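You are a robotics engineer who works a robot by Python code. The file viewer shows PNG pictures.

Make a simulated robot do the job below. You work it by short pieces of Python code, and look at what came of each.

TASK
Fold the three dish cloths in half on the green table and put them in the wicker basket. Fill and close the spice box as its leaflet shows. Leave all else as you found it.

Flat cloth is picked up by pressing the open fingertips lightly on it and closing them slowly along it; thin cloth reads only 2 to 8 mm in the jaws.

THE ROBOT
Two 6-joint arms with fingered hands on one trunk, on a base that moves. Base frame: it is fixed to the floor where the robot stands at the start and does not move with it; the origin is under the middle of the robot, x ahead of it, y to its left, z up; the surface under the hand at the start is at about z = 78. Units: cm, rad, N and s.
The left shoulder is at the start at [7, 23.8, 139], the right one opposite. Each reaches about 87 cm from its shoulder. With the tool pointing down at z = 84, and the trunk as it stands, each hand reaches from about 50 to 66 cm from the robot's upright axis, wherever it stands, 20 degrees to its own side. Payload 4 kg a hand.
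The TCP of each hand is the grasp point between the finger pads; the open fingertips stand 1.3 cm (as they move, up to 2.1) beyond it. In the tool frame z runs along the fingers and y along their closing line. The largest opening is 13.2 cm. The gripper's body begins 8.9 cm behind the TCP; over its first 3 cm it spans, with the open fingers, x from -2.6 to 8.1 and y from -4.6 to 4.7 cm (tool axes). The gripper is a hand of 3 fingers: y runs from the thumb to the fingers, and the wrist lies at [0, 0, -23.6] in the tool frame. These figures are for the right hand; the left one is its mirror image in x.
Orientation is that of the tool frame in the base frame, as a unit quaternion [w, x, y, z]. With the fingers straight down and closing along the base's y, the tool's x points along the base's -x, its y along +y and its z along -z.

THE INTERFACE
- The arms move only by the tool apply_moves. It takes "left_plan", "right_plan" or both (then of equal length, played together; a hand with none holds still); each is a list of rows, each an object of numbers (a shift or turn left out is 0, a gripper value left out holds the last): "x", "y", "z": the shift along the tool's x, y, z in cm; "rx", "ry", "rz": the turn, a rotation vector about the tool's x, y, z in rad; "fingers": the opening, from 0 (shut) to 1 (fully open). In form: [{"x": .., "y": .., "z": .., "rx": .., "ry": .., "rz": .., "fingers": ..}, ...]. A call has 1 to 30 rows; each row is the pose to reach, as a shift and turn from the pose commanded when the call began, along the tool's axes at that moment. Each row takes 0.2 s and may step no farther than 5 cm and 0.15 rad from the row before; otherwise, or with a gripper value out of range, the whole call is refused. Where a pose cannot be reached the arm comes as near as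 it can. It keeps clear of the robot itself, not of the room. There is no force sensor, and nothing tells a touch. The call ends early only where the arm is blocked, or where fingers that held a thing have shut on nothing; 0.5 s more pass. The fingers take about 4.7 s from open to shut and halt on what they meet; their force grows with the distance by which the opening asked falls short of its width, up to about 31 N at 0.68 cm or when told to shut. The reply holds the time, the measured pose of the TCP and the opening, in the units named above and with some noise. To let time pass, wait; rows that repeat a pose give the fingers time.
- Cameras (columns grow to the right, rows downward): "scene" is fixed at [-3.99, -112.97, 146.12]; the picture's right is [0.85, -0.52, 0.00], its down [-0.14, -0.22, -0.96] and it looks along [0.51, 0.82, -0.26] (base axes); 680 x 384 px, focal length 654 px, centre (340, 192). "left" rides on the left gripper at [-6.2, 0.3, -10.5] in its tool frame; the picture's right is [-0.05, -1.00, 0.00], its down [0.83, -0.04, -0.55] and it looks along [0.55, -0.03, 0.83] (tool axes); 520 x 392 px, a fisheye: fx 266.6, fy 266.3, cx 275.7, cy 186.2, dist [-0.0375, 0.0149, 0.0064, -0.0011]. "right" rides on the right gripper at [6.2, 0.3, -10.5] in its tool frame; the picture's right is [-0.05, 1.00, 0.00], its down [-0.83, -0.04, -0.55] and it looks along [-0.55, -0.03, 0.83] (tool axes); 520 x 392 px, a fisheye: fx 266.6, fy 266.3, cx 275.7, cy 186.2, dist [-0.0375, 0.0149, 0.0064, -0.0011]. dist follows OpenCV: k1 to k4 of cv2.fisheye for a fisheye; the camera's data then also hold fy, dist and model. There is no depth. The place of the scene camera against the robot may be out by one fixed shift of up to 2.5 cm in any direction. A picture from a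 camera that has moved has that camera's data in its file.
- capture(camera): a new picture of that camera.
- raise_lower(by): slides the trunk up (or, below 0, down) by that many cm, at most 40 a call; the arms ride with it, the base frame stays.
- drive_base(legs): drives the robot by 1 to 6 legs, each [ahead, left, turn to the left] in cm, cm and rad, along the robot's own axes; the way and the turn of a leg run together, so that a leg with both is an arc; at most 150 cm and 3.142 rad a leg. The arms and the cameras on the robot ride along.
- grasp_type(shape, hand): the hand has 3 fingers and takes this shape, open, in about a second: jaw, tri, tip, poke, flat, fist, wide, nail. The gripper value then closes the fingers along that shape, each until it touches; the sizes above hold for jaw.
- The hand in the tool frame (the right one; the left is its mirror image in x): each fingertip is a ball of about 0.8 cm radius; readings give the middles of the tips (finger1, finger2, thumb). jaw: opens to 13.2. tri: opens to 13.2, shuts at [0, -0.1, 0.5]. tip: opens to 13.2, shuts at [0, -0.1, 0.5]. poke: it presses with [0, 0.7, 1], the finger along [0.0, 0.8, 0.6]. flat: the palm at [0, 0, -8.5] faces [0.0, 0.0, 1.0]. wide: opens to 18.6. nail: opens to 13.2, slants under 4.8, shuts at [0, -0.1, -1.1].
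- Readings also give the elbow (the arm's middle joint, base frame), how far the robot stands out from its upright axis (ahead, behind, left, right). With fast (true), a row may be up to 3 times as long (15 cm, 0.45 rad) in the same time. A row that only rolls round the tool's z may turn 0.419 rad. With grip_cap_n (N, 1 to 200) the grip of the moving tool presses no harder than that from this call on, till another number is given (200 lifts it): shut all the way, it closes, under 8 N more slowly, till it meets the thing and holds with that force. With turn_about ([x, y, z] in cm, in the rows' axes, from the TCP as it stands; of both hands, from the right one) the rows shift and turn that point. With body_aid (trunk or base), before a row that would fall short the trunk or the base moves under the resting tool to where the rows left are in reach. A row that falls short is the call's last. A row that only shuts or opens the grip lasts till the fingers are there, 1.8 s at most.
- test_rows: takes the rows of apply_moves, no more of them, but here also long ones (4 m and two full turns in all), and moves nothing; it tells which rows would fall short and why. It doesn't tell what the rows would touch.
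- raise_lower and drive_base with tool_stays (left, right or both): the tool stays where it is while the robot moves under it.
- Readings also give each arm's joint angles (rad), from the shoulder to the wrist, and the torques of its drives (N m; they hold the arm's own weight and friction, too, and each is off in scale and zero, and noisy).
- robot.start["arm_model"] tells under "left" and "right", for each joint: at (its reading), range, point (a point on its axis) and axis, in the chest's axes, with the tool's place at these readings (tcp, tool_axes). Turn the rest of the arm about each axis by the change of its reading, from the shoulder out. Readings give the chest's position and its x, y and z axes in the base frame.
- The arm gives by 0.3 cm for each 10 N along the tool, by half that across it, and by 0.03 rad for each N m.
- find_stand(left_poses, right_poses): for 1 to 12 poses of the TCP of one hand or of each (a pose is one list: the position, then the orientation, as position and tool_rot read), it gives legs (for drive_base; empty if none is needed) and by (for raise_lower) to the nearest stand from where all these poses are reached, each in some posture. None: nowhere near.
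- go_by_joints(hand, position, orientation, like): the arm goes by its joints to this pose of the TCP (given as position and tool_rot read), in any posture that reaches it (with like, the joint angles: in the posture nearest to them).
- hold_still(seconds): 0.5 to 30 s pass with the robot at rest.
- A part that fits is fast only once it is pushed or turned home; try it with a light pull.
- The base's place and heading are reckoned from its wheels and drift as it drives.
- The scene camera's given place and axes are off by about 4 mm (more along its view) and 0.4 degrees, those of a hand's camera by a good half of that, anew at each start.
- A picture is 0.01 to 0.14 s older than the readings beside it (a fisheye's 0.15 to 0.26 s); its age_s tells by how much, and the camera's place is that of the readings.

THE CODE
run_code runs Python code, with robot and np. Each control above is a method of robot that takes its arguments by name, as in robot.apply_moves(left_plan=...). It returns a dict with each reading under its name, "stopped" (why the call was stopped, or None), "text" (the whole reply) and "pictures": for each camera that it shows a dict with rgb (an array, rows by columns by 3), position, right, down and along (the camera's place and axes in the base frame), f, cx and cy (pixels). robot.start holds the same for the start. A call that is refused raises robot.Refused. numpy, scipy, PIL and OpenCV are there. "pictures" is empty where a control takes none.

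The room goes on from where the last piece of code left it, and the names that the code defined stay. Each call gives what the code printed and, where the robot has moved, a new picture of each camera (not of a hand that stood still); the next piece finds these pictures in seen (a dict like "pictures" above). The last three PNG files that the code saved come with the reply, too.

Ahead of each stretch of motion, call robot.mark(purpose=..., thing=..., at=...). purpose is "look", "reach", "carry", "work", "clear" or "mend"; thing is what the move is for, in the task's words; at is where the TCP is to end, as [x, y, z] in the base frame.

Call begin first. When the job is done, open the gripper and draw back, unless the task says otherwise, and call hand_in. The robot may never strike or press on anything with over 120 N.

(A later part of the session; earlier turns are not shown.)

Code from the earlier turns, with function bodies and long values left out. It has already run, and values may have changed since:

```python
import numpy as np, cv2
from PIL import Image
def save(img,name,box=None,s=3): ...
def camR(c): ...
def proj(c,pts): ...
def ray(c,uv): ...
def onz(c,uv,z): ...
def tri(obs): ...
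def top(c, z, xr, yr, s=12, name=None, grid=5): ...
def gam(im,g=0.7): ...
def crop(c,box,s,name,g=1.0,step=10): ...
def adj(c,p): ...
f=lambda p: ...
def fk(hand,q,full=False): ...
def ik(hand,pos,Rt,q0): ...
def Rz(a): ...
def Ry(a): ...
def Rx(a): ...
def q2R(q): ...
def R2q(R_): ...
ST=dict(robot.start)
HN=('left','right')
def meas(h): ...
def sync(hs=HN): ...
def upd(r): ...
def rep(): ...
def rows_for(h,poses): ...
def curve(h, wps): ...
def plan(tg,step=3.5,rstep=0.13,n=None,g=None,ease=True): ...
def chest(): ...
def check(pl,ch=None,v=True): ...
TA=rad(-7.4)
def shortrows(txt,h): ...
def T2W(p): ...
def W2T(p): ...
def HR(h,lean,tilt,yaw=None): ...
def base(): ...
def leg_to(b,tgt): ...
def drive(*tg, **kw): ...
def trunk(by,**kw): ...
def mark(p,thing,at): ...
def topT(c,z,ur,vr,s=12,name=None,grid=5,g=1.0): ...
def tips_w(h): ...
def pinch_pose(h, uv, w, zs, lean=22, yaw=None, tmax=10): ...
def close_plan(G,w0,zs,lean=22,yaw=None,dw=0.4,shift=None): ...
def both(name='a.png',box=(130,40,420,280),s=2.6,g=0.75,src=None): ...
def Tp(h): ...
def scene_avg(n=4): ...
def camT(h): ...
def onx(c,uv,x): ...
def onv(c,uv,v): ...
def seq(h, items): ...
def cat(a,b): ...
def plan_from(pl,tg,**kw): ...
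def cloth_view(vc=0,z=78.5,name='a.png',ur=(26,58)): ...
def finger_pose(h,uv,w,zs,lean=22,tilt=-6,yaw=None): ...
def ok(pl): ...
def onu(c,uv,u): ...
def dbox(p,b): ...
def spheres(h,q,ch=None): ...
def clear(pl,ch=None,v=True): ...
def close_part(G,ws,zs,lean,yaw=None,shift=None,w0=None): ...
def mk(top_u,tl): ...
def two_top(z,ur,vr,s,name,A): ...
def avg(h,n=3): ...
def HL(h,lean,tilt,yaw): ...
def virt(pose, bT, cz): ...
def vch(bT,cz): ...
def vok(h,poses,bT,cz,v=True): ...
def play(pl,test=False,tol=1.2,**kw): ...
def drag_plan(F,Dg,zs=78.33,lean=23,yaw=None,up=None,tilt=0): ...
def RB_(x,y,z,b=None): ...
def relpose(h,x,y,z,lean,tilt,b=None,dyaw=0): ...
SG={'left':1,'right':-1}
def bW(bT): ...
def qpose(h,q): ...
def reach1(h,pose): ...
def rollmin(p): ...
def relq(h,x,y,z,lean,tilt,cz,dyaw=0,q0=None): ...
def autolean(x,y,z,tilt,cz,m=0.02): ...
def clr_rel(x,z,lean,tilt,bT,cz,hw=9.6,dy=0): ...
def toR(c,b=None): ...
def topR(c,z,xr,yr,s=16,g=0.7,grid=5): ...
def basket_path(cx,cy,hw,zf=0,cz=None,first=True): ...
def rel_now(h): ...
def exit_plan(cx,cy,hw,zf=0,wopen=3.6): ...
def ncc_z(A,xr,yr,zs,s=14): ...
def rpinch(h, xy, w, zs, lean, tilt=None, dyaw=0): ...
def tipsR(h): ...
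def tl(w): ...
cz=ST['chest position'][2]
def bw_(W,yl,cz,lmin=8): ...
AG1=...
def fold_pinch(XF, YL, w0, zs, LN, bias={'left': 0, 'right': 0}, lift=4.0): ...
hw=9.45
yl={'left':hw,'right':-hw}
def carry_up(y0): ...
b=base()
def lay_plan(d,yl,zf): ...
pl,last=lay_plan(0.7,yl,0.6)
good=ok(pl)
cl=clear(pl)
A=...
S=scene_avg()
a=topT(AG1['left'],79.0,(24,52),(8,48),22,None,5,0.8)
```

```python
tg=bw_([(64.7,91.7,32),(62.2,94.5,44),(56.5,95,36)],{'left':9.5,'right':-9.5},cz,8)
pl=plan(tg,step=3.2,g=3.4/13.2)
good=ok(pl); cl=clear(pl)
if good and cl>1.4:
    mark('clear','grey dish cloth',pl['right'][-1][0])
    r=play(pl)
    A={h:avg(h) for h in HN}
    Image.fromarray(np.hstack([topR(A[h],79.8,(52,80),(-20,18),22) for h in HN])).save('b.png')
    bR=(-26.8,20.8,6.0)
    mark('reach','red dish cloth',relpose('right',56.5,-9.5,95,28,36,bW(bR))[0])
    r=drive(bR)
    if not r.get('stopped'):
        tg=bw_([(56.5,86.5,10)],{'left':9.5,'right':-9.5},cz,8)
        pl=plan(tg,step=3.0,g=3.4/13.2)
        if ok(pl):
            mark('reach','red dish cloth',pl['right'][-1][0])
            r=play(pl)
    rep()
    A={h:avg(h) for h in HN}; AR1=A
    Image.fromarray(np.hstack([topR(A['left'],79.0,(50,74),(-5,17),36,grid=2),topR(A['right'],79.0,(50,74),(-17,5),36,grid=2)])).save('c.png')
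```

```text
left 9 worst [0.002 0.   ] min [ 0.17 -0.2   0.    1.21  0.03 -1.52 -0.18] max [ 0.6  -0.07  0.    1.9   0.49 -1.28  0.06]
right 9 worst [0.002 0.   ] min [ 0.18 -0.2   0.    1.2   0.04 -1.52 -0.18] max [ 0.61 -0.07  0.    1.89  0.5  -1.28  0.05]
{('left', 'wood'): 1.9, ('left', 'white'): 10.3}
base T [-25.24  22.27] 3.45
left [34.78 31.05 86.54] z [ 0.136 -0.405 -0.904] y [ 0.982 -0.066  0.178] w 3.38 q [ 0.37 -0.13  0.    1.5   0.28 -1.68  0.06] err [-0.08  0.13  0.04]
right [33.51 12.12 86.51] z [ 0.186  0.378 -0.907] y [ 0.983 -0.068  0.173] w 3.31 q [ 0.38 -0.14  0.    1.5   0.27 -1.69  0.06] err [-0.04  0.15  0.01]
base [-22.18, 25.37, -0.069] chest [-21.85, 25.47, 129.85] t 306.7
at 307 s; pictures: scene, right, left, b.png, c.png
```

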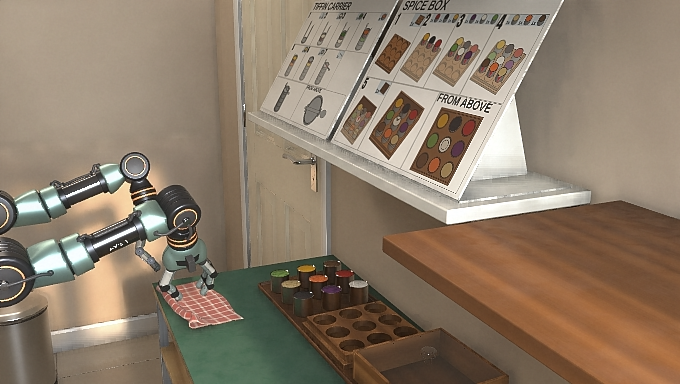

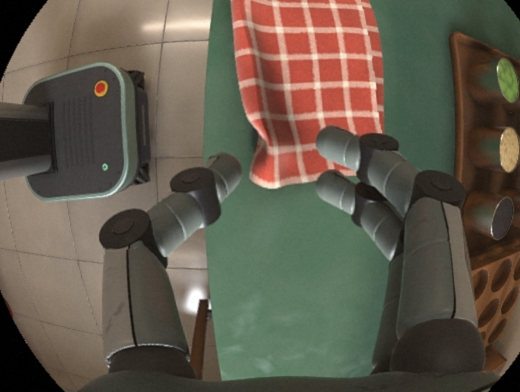

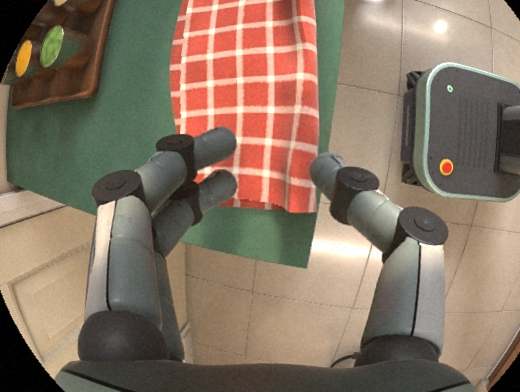

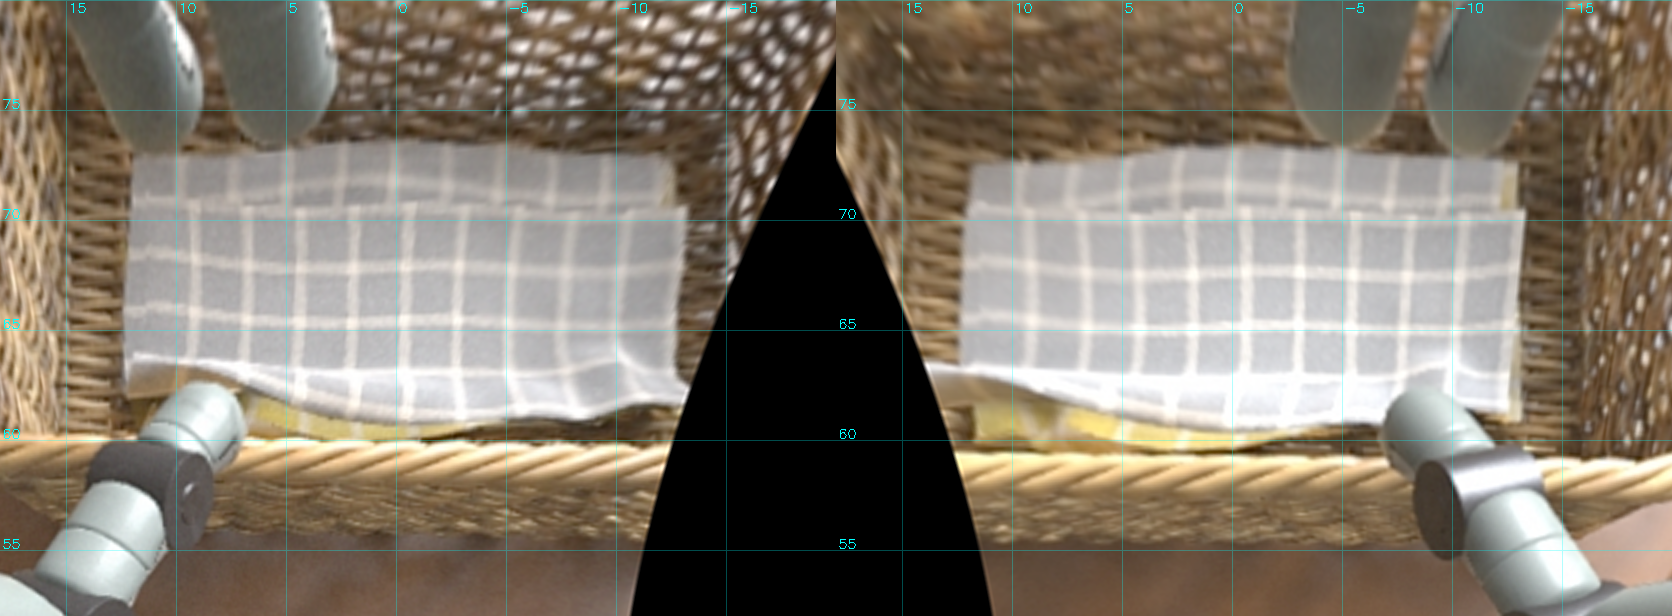

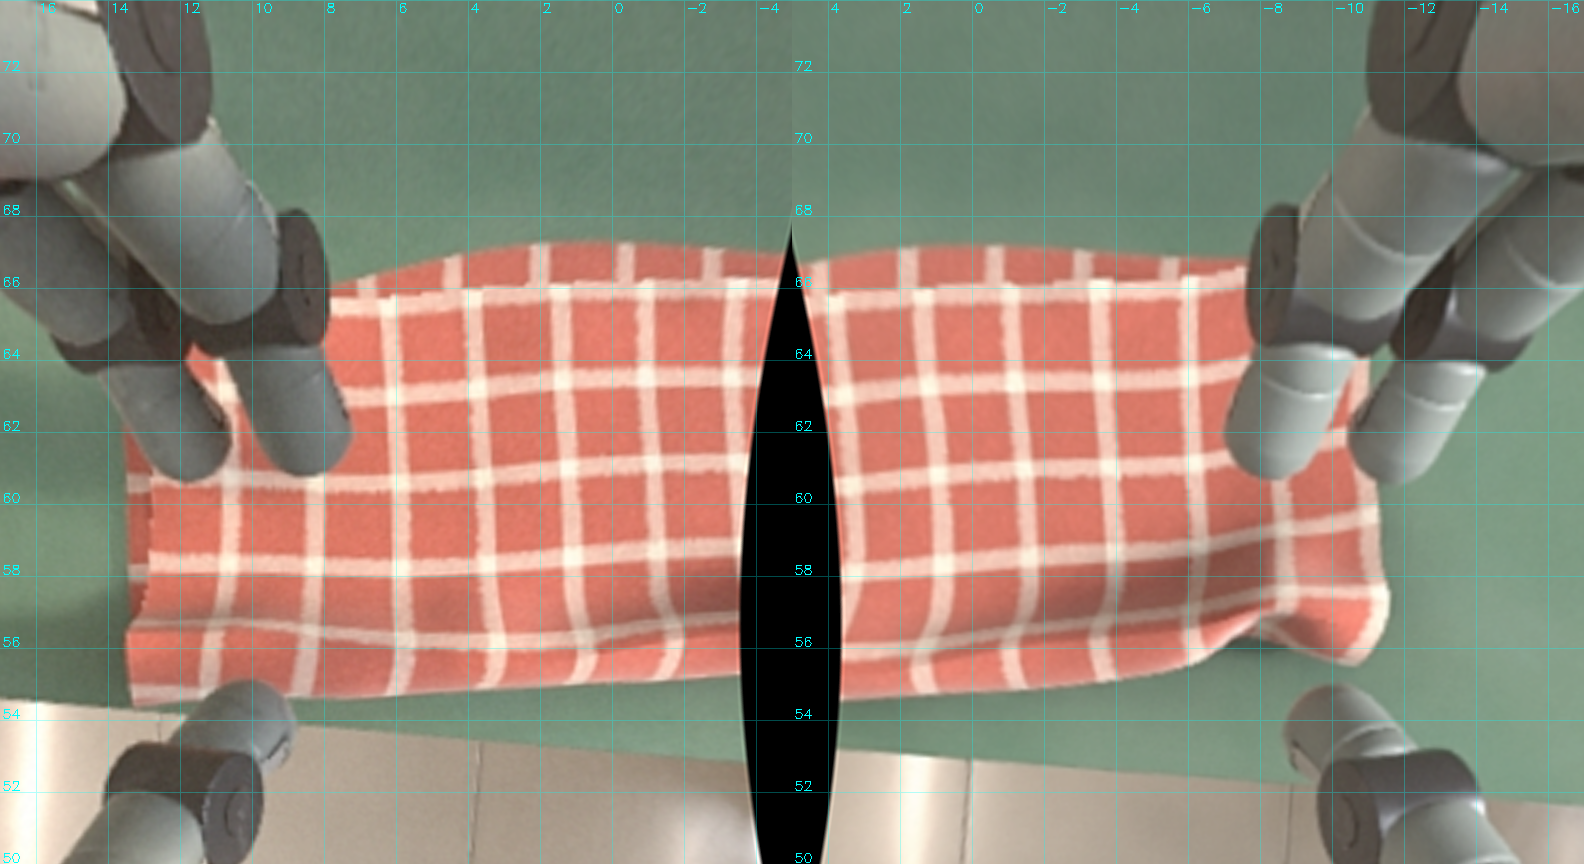

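```python
YL={'left':10.5,'right':-8.5}
XF={'left':57.4,'right':59.0}
LN={h:autolean(XF[h]-2.7,abs(YL[h]),81,5,cz,0.03)[0]+1 for h in HN}; print(LN)
pl=fold_pinch(XF,YL,3.5,78.1,LN,{'left':-0.1,'right':0.0})
good=ok(pl); cl=clear(pl); print(len(pl['left']))
if good:
    mark('reach','red dish cloth',pl['right'][-5][0])
    r=play(pl)
    for h in HN: print(h,ST[h+'_grip_width'],np.round(ST[h+'_fingertips'],2).tolist(),tipsR(h).tolist())
    A={h:avg(h) for h in HN}
    both('a.png',box=(80,0,480,330),s=2.3,g=0.9,src=A)
```

```text
{'left': np.float64(21.0), 'right': np.float64(24.0)}
left 19 worst [0.005 0.   ] min [ 0.35 -0.13  0.    1.3   0.26 -1.68  0.  ] max [ 0.37 -0.1   0.    1.47  0.29 -1.5   0.06]
right 19 worst [0.004 0.   ] min [ 0.39 -0.13  0.    1.22  0.28 -1.66 -0.01] max [ 0.42 -0.11  0.    1.45  0.33 -1.46  0.06]
{}
19
left 1.24 [[-1.15, 0.97, 0.3], [1.19, 1.16, 0.31], [0.08, -0.59, 0.08]] [[58.04, 9.56, 84.25], [58.42, 11.72, 83.41], [56.57, 10.79, 83.66]]
right 0.85 [[1.22, 0.77, 0.31], [-1.18, 0.81, 0.41], [-0.06, -0.47, 0.03]] [[59.48, -7.33, 84.24], [59.74, -9.45, 83.15], [58.32, -8.6, 83.69]]
at 311 s; pictures: scene, right, left, a.png
```

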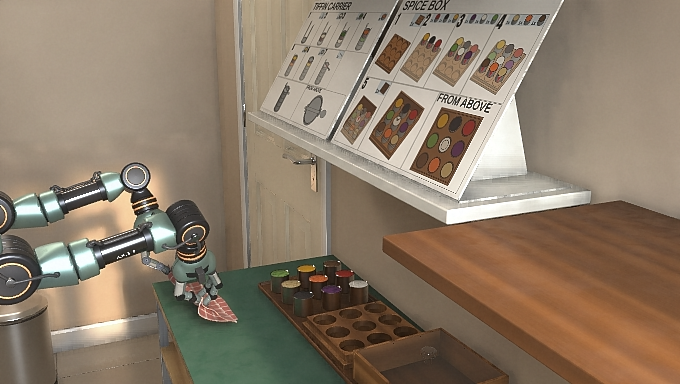

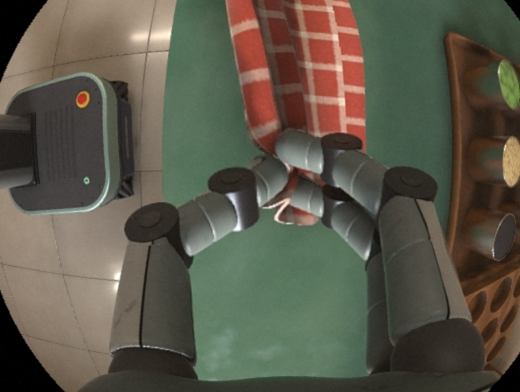

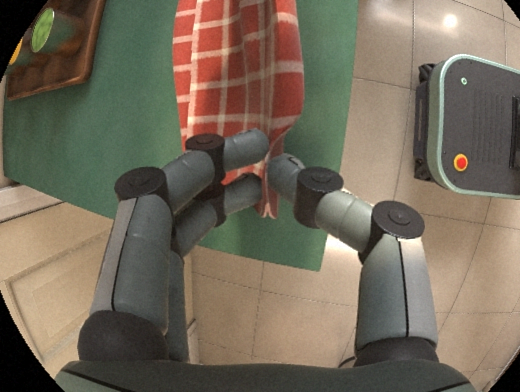

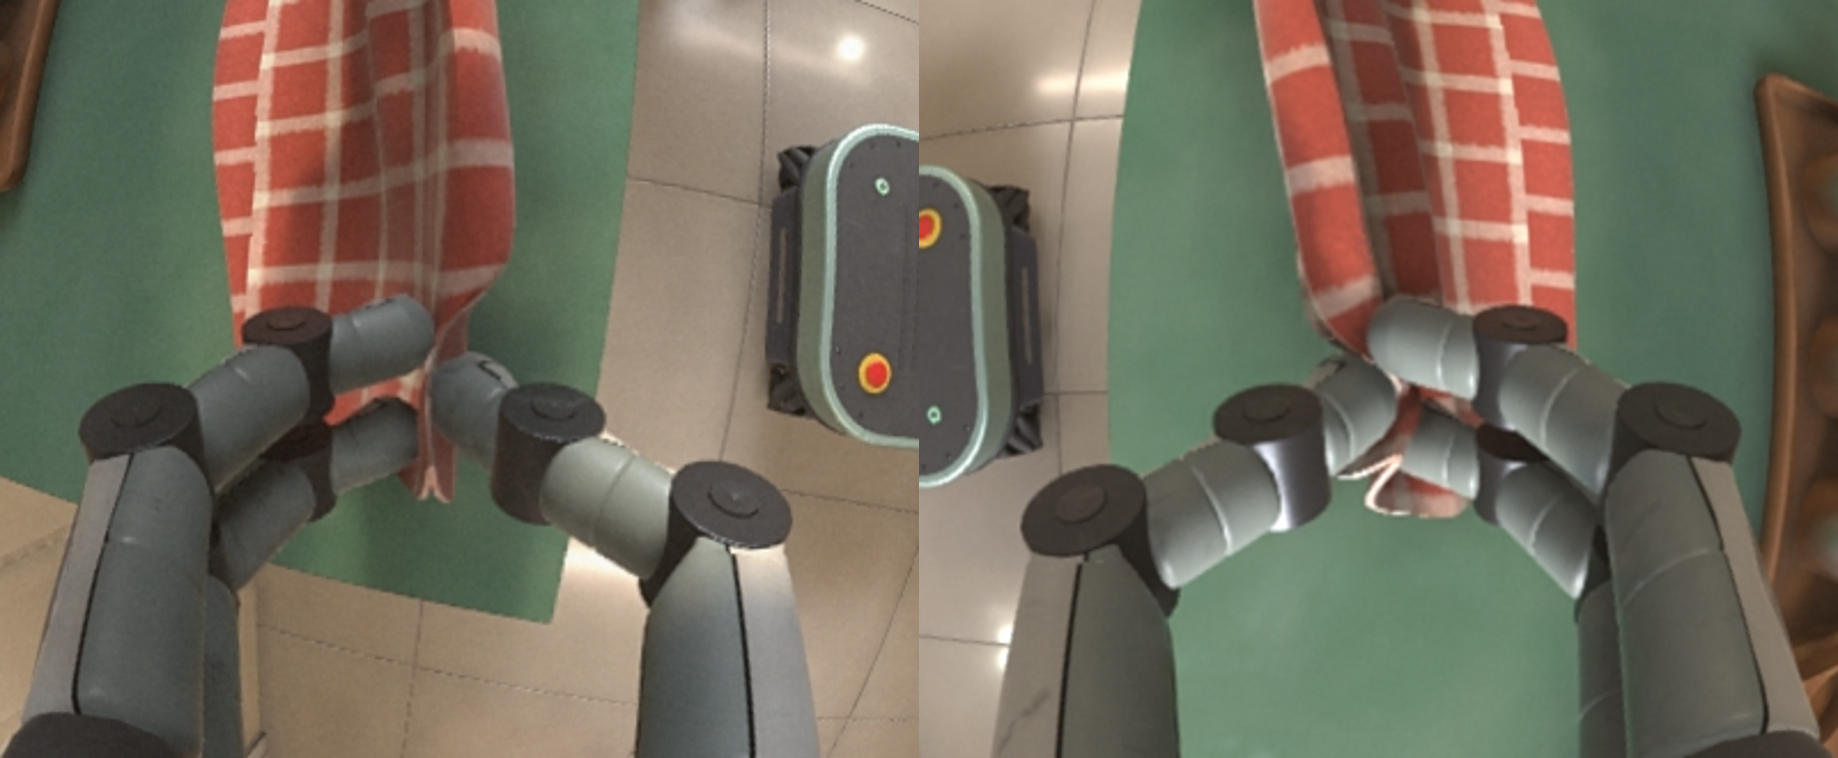

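```python
hw=9.5; yl={'left':hw,'right':-hw}
ym={h:(YL[h]+yl[h])/2 for h in HN}
a={h:[relpose(h,x,ym[h],88.5,max(autolean(x,abs(ym[h]),88.5,17,cz)[0],LN[h]+2),17)] for h,x in (('left',58.0),('right',58.8))}
b_=bw_([(56,93,25),(52,96,36)],yl,cz,8)
pl=plan({h:a[h]+b_[h] for h in HN},step=3.0,g=0.0)
good=ok(pl); cl=clear(pl)
bB=(-4.8,-24.6,-53.2)
if good:
    mark('carry','red dish cloth',relpose('right',52,-hw,96,34.5,36,bW(bB))[0])
    r=play(pl)
    for h in HN: print(h,ST[h+'_grip_width'],np.round(ST[h+'_fingertips'],2).tolist())
    if not r.get('early'):
        r=drive(bB)
    rep()
    A={h:avg(h) for h in HN}; AB3=A
    Image.fromarray(np.hstack([topR(A[h],90.3,(46,86),(-24,24),18) for h in HN])).save('b.png')
    Image.fromarray(np.hstack([topR(A[h],79.6,(50,82),(-22,20),20) for h in HN])).save('c.png')
```

```text
left 7 worst [0.001 0.   ] min [ 0.06 -0.13  0.    1.47  0.27 -1.63 -0.07] max [ 0.37 -0.04  0.    2.05  0.58 -1.51  0.02]
right 7 worst [0.001 0.   ] min [ 0.06 -0.12  0.    1.39  0.33 -1.62 -0.06] max [ 0.41 -0.03  0.    2.05  0.59 -1.51  0.02]
{}
left 1.22 [[-1.15, 0.97, 0.3], [1.19, 1.16, 0.31], [0.08, -0.59, 0.08]]
right 0.83 [[1.22, 0.77, 0.31], [-1.18, 0.81, 0.41], [-0.06, -0.47, 0.03]]
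base T [ -5.09 -26.32] -54.25
left [ 24.49 -66.57  96.06] z [-0.273 -0.698 -0.661] y [ 0.389 -0.709  0.588] w 1.01 q [ 0.05 -0.04  0.    2.06  0.58 -1.51 -0.06] err [0. 0. 0.]
right [  7.79 -75.7   96.  ] z [ 0.733 -0.148 -0.664] y [ 0.386 -0.713  0.585] w 0.81 q [ 0.06 -0.04  0.    2.05  0.58 -1.51 -0.06] err [0. 0. 0.]
base [-8.44, -25.44, -1.076] chest [-8.52, -25.71, 129.86] t 316.7
at 317 s; pictures: scene, right, left, b.png, c.png
```

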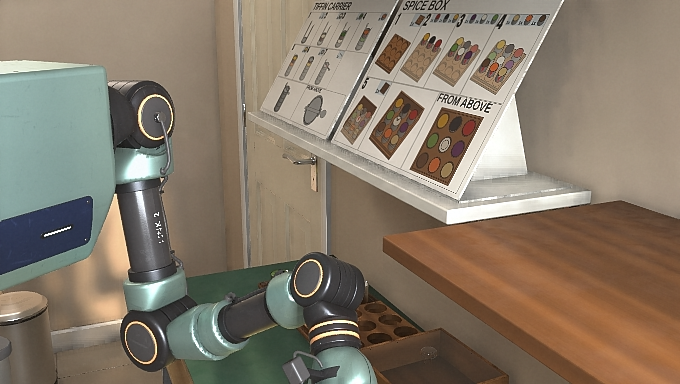

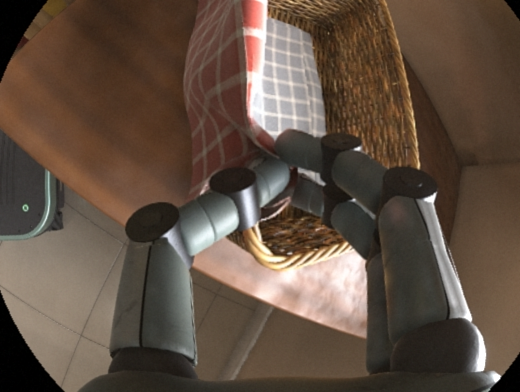

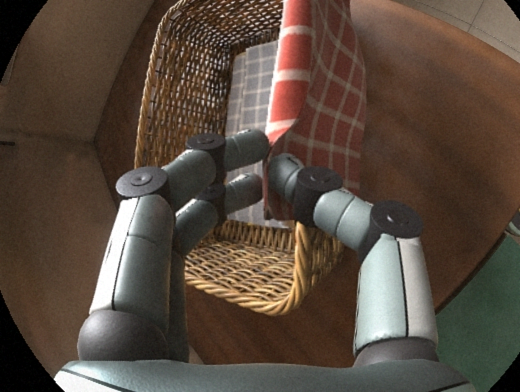

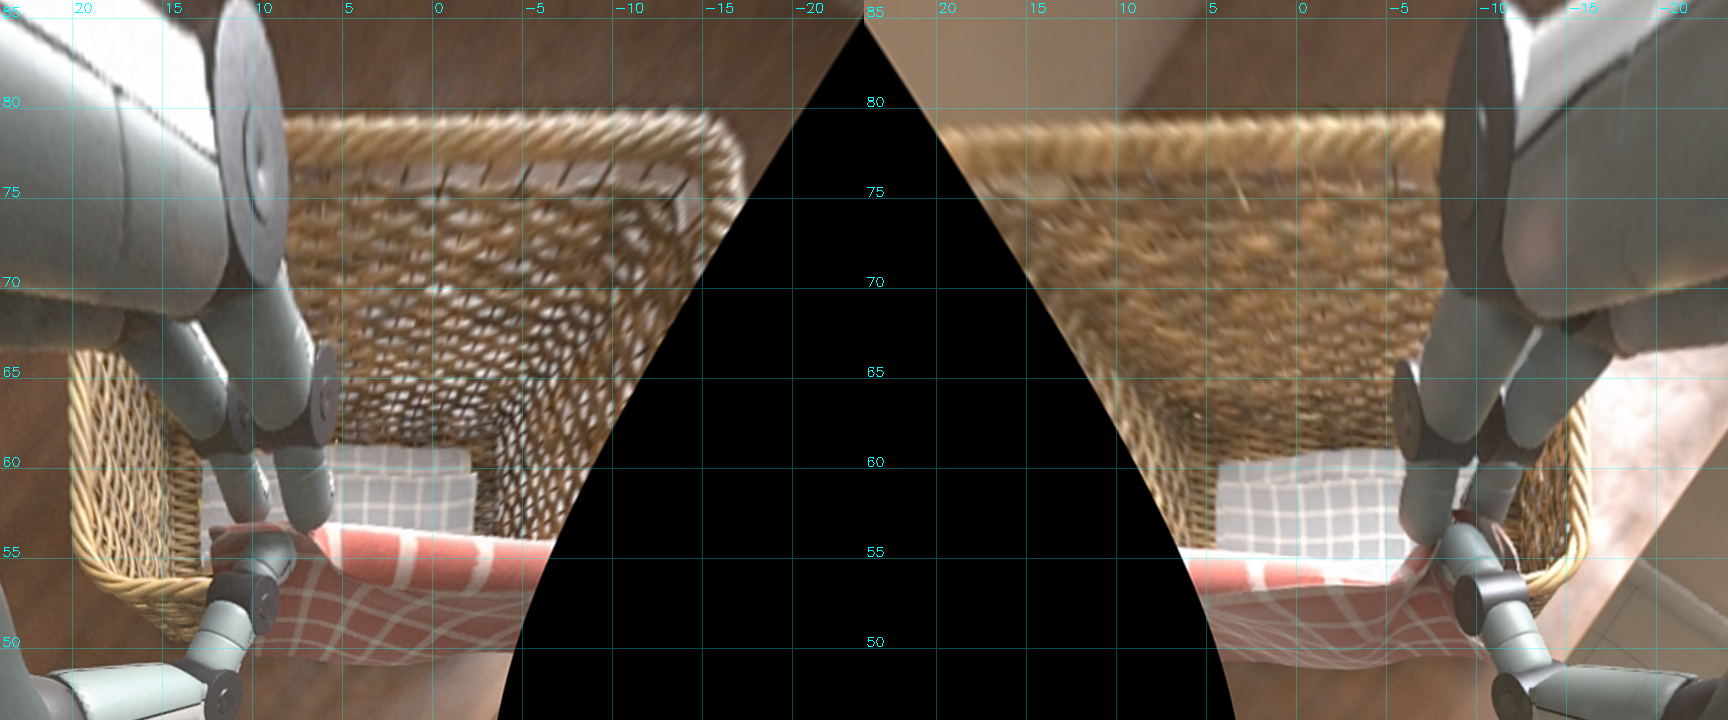

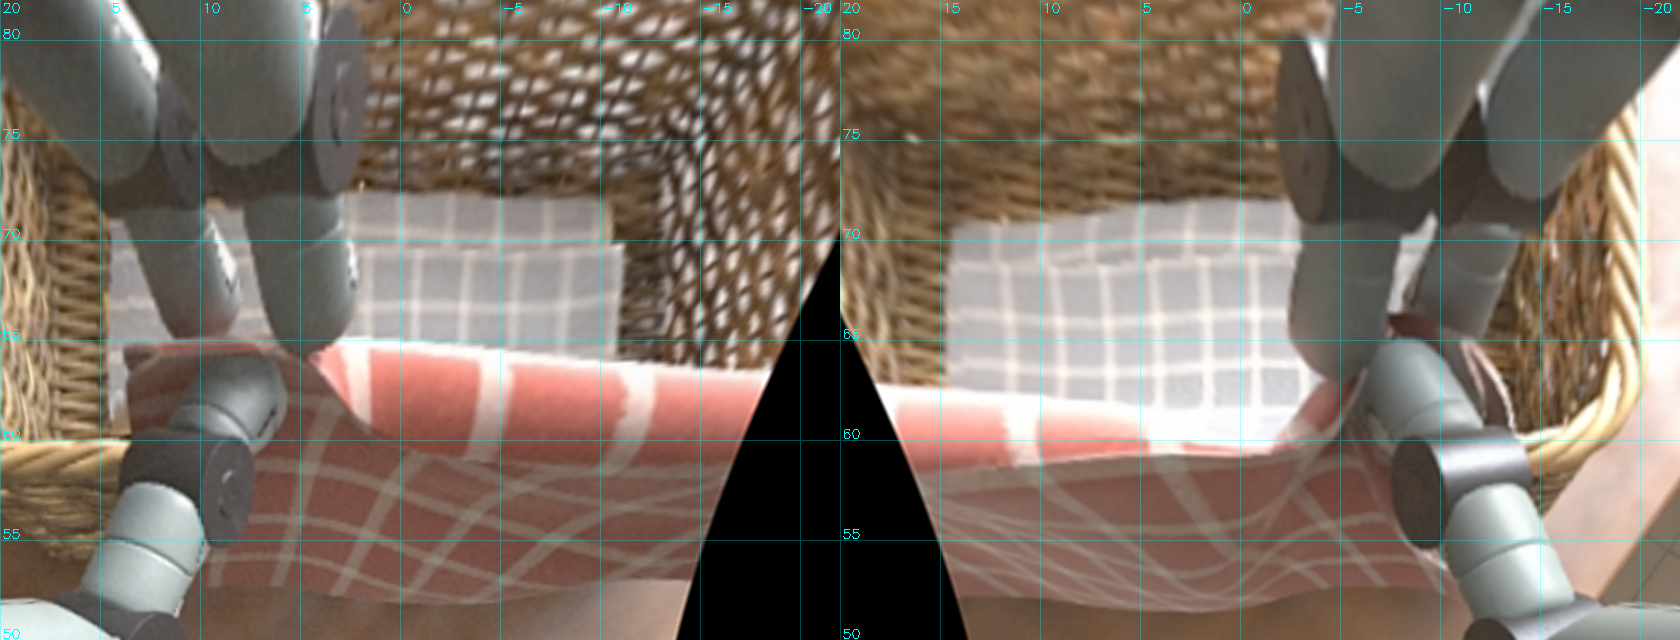

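```python
yl={'left':11.1,'right':-7.9}
def lay_plan(d,yl,zf):
    W0=[(51.5,100.5,53)]
    W=[(53.5,103.7,68),(57.5,104.4,73),(64+d,103.6,73),(69+d,100.3,68),(72+d,96.6,57),(72.9+d,93.0+zf*.5,44),(71.9+d,89.6+zf,34),(69.4+d,86.7+zf,24),(66.0+d,83.8+zf,13),(62.6+d,81.3+zf,4)]
    y0={h:(yl[h]+SG[h]*9.5)/2 for h in HN}
    a=bw_(W0,y0,cz,8); b=bw_(W,yl,cz,8)
    pl=plan({h:a[h]+b[h] for h in HN},step=2.6,g=0.0)
    Rb=Rz(base()[2]); last={h:pl[h][-1] for h in HN}
    for dx,dz,w in [(-0.1,0.0,1.5),(-0.2,0.1,2.1),(-0.2,0.3,2.7),(0.0,0.8,3.1),(0.3,1.8,3.3)]:
        for h in HN: pl[h].append((last[h][0]+Rb@[dx,0,dz],last[h][1],w/13.2))
    return plan_from(pl,bw_([(64.2+d,87.3+zf*.5,13)],yl,cz,8),step=2.5,g=3.4/13.2),last
pl,last=lay_plan(-0.8,yl,1.2)
good=ok(pl); cl=clear(pl)
if good and cl>1.4:
    mark('carry','red dish cloth',last['right'][0])
    n=len(pl['left'])-7
    r=play({h:pl[h][:n] for h in HN})
    for h in HN: print(h,ST[h+'_grip_width'],np.round(ST[h+'_fingertips'],2).tolist())
    if not r.get('early'):
        mark('clear','red dish cloth',pl['right'][-1][0])
        r=play({h:pl[h][n:] for h in HN})
    A={h:avg(h) for h in HN}; AR2=A
    Image.fromarray(np.hstack([topR(A['left'],80.3,(53,77),(-4,19),36,grid=2),topR(A['right'],80.3,(53,77),(-16,7),36,grid=2)])).save('b.png')
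    both('a.png',box=(100,0,460,330),s=2.5,g=0.8,src=A)
```

```text
left 37 worst [0.002 0.   ] min [-0.1  -0.19  0.    0.96 -0.05 -1.6  -0.49] max [ 0.68  0.02  0.    2.23  0.71 -0.85  0.1 ]
right 37 worst [0.003 0.   ] min [-0.07 -0.21  0.    0.93  0.03 -1.57 -0.6 ] max [ 0.68 -0.01  0.    2.17  0.87 -0.88  0.12]
{('left', 'wood'): 2.5}
left 0.67 [[-1.23, 0.57, 0.28], [1.21, 0.81, 0.34], [0.03, -0.44, -0.02]]
right 0.71 [[1.18, 0.57, 0.3], [-1.19, 0.86, 0.43], [-0.07, -0.43, -0.09]]
at 326 s; pictures: scene, right, left, b.png, a.png
```

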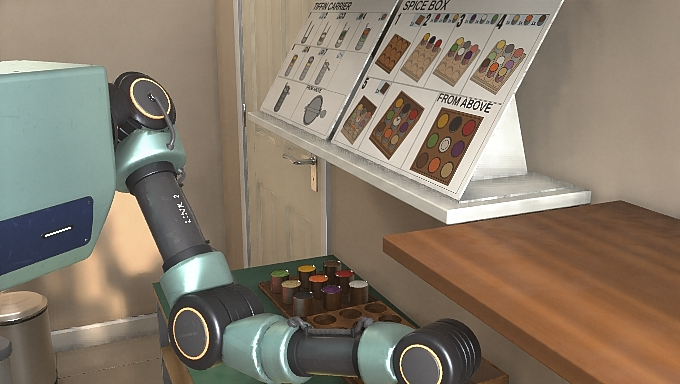

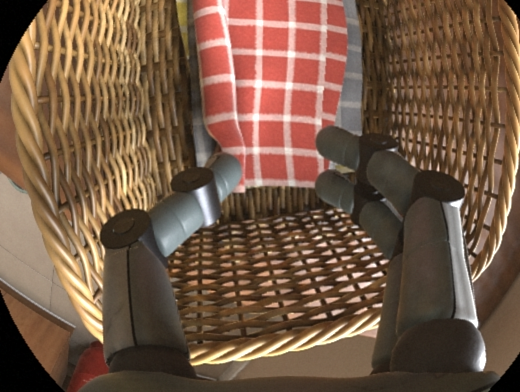

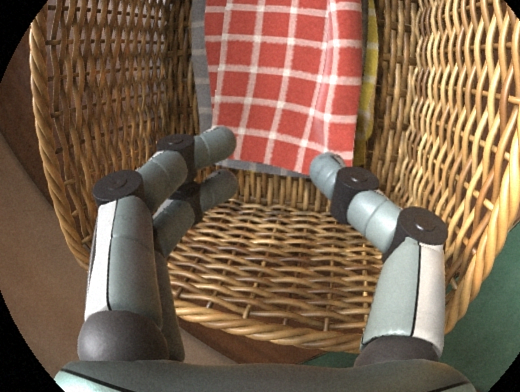

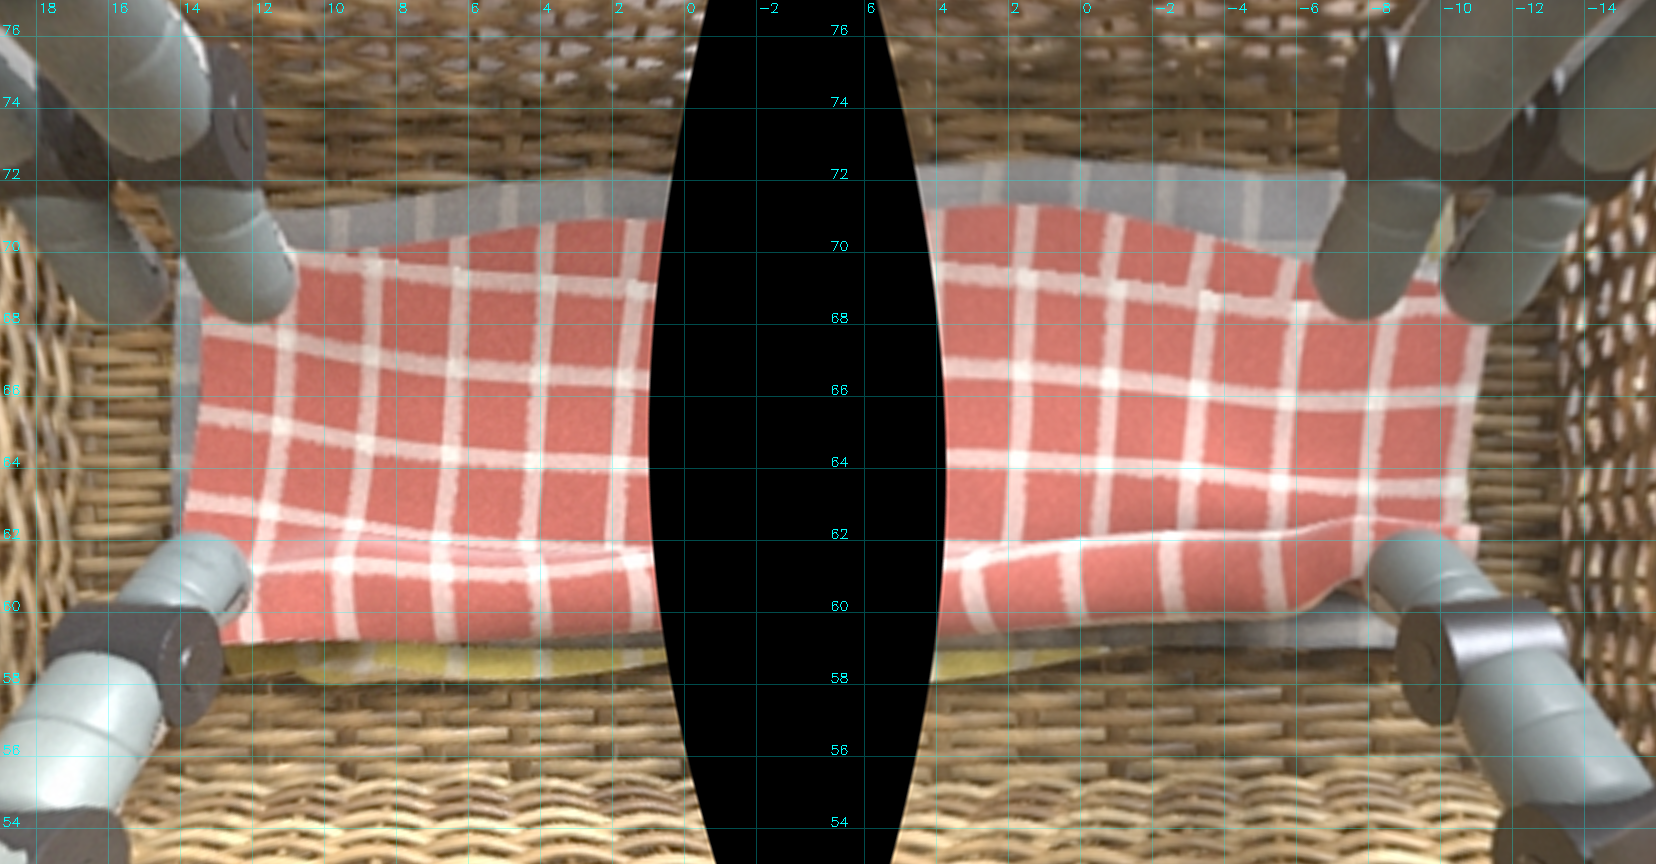

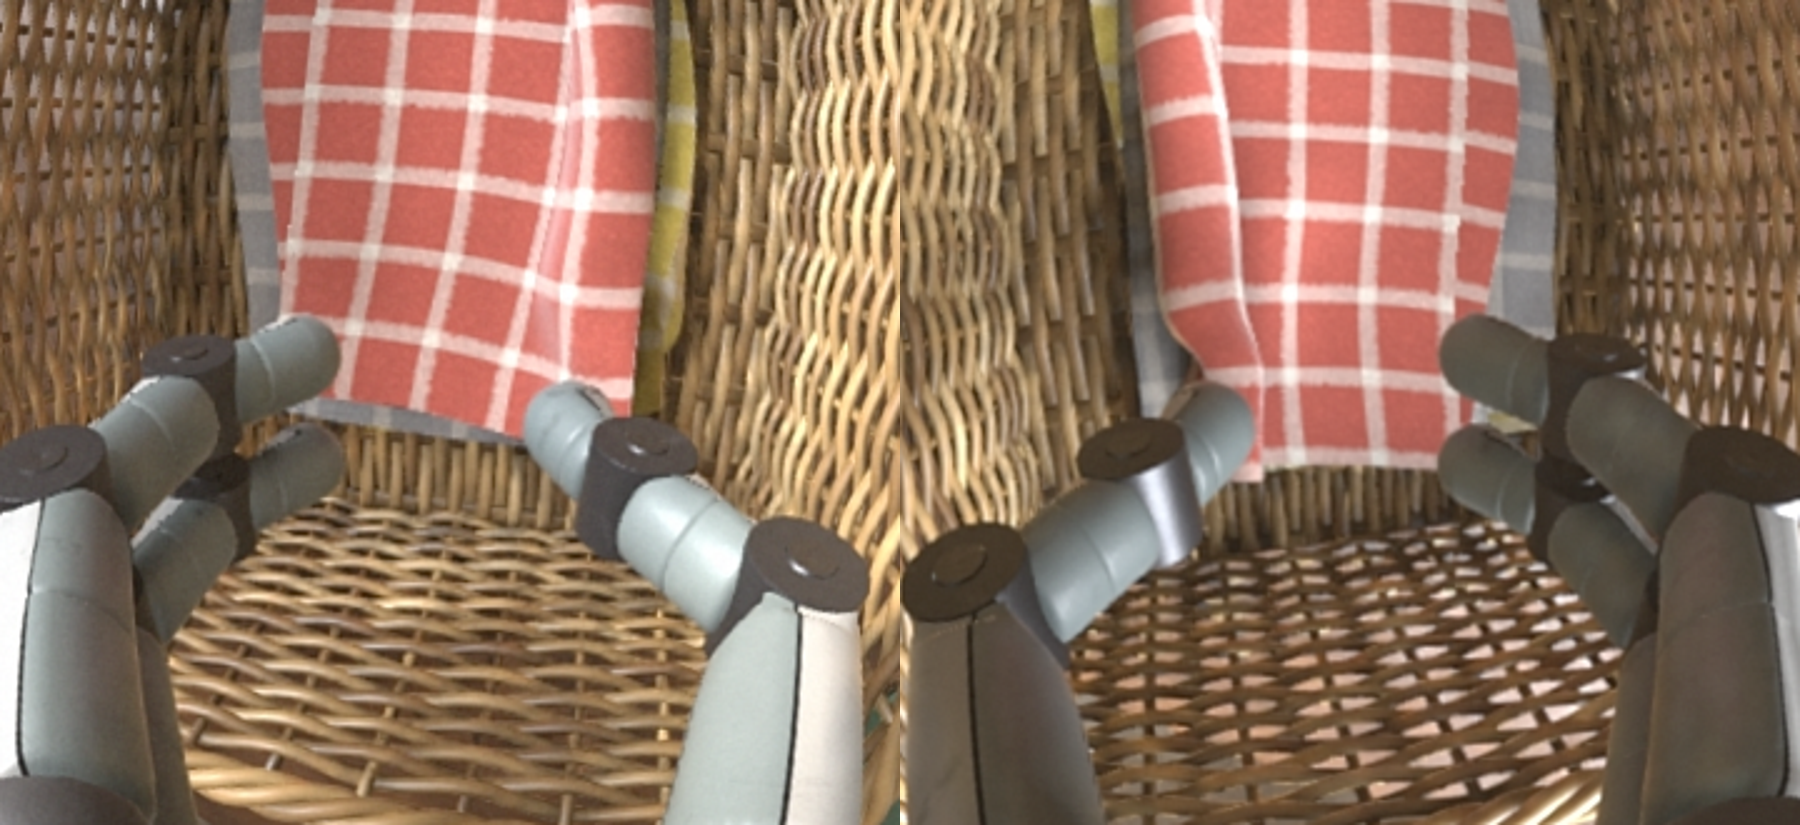

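```python
Sx=seen['scene']
tg=bw_([(63.2,92,32),(60.8,94.7,44),(55,95,36)],{'left':11.1,'right':-8.5},cz,8)
pl=plan(tg,step=3.2,g=3.4/13.2)
good=ok(pl); cl=clear(pl)
if good and cl>1.4:
    mark('clear','red dish cloth',pl['right'][-1][0])
    r=play(pl)
    A={h:avg(h) for h in HN}; AR3=A
    Image.fromarray(np.hstack([topR(A[h],80.2,(51,79),(-18,20),22) for h in HN])).save('b.png')
crop(S,(245,245,520,384),6,'s.png',0.8,10)
Image.fromarray(topT(S,84.7,(48,82),(-42,40),18,None,5,0.8)).save('t.png')
```

```text
left 8 worst [0.003 0.   ] min [ 0.13 -0.18  0.    1.32  0.03 -1.57 -0.14] max [ 0.54 -0.05  0.    1.97  0.47 -1.33  0.04]
right 8 worst [0.003 0.   ] min [ 0.14 -0.19  0.    1.29  0.14 -1.54 -0.19] max [ 0.55 -0.06  0.    1.91  0.57 -1.31  0.04]
{('left', 'wood'): 2.2}
at 328 s; pictures: scene, right, left, b.png, s.png, t.png
```

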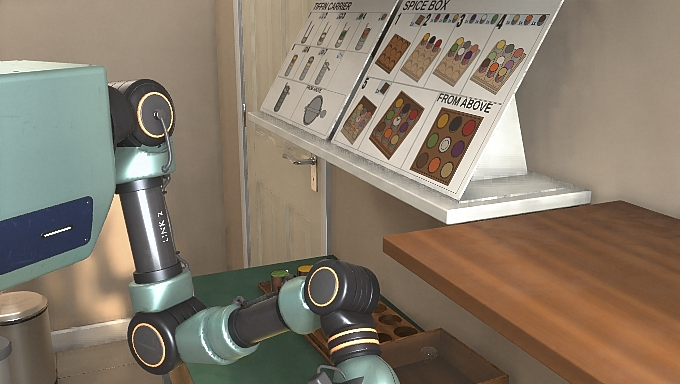

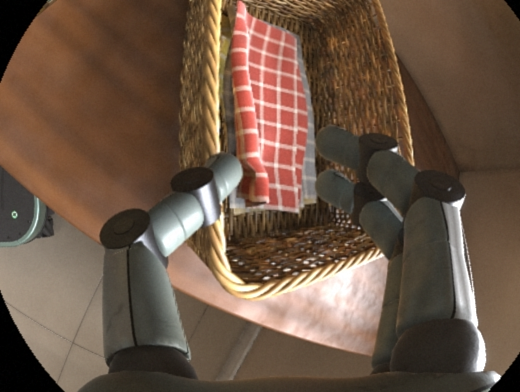

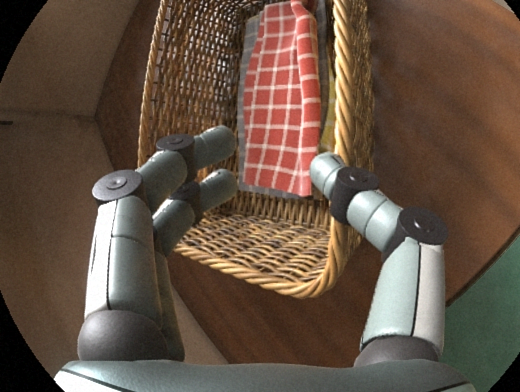

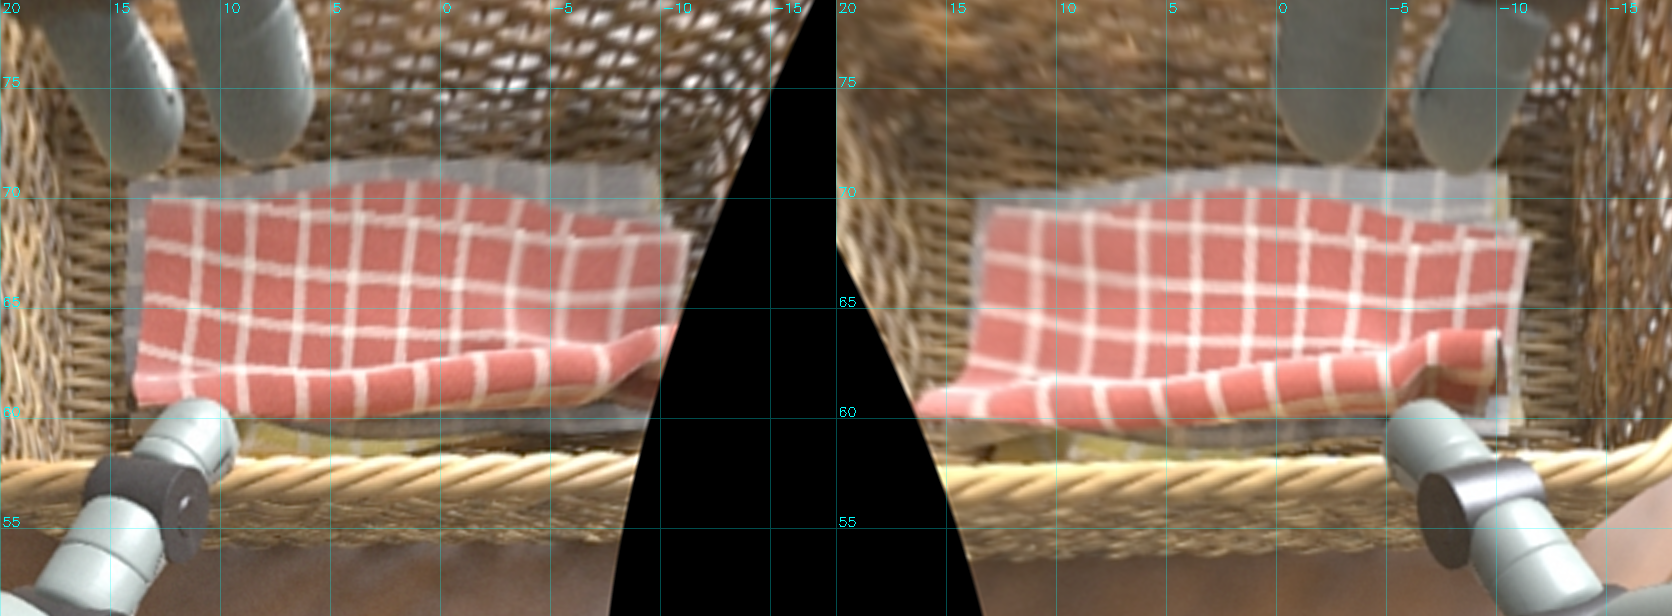

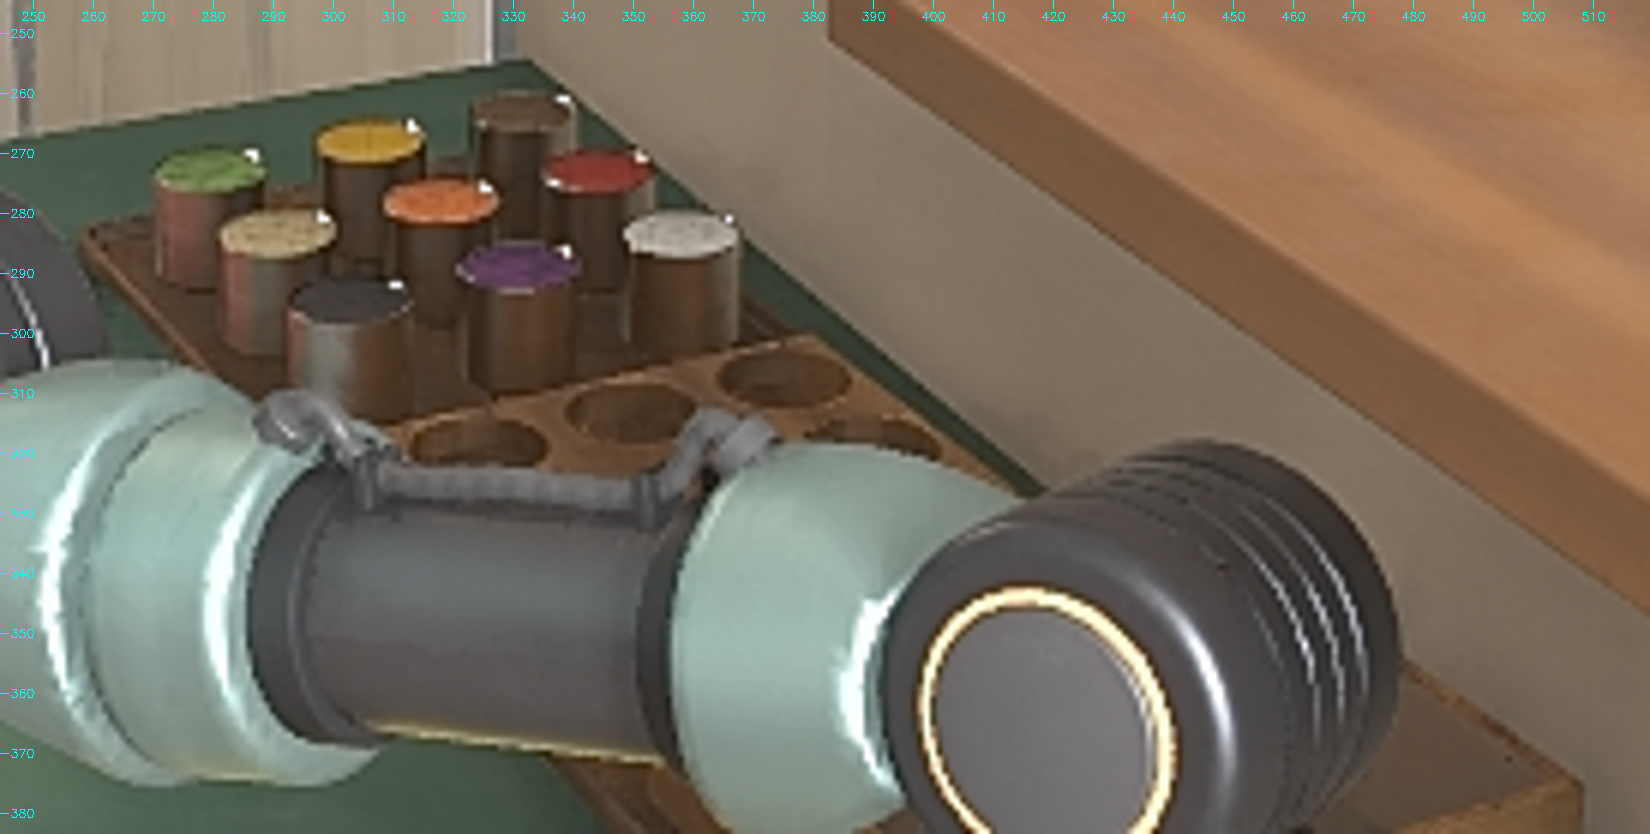

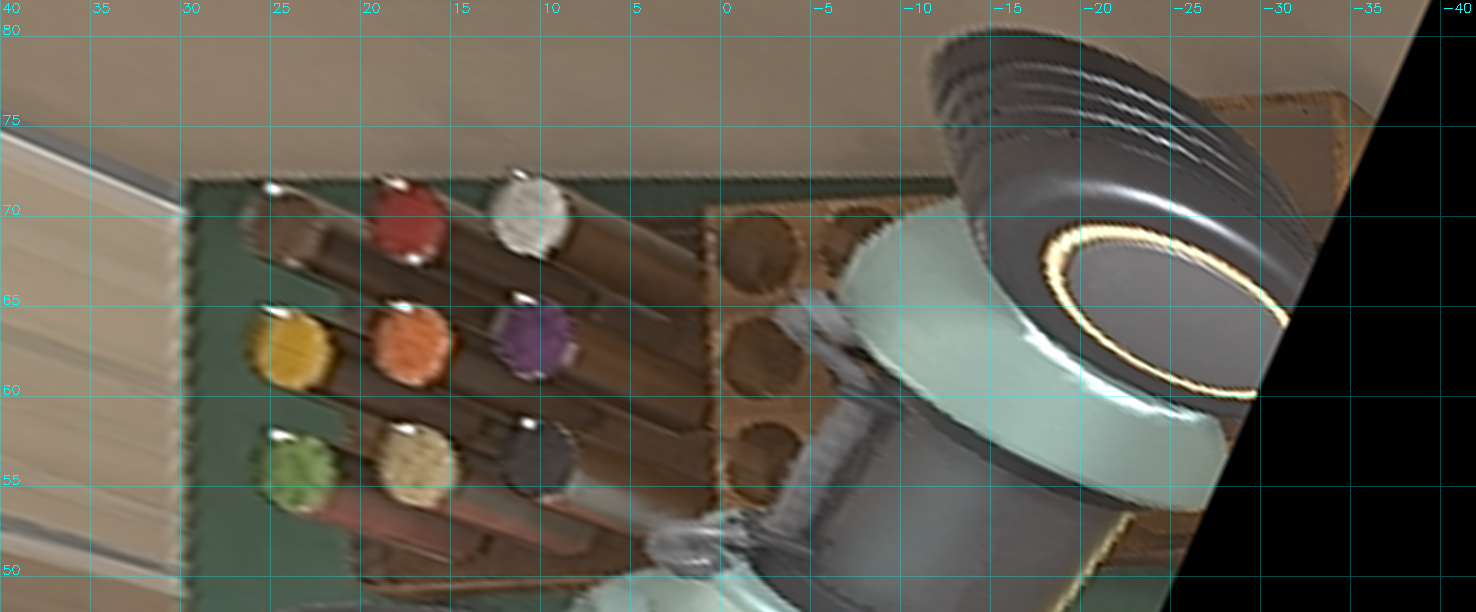

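```python
yl={'left':10.0,'right':-7.5}
tg=bw_([(60.8,94.3,44),(63.8,90.8,31),(64.6,85.5,14),(64.2,82.3,6)],yl,cz,8)
pl=plan(tg,step=3.0,g=0.03)
pl=plan_from(pl,bw_([(62,82.1,2),(59.9,81.9,-2)],yl,cz,8),step=1.0,g=0.03)
n=len(pl['left'])
pl=plan_from(pl,bw_([(60.6,85,1),(63,88.5,16)],yl,cz,8),step=2.2,g=0.03)
good=ok(pl); cl=clear(pl); print(len(pl['left']))
if good and cl>1.4:
    mark('work','red dish cloth',pl['right'][n-1][0])
    r=play(pl)
    A={h:avg(h) for h in HN}; AR4=A
    Image.fromarray(np.hstack([topR(A['left'],80.3,(53,77),(-4,19),36,grid=2),topR(A['right'],80.3,(53,77),(-16,7),36,grid=2)])).save('b.png')
```

```text
left 21 worst [0.004 0.   ] min [ 0.16 -0.2   0.    0.81 -0.02 -1.67 -0.18] max [ 0.75 -0.06  0.    1.91  0.46 -1.29  0.13]
right 21 worst [0.005 0.   ] min [ 0.17 -0.22  0.    0.77 -0.   -1.64 -0.22] max [ 0.76 -0.08  0.    1.86  0.56 -1.28  0.14]
{('left', 'wood'): 2.6}
21
at 333 s; pictures: scene, right, left, b.png
```

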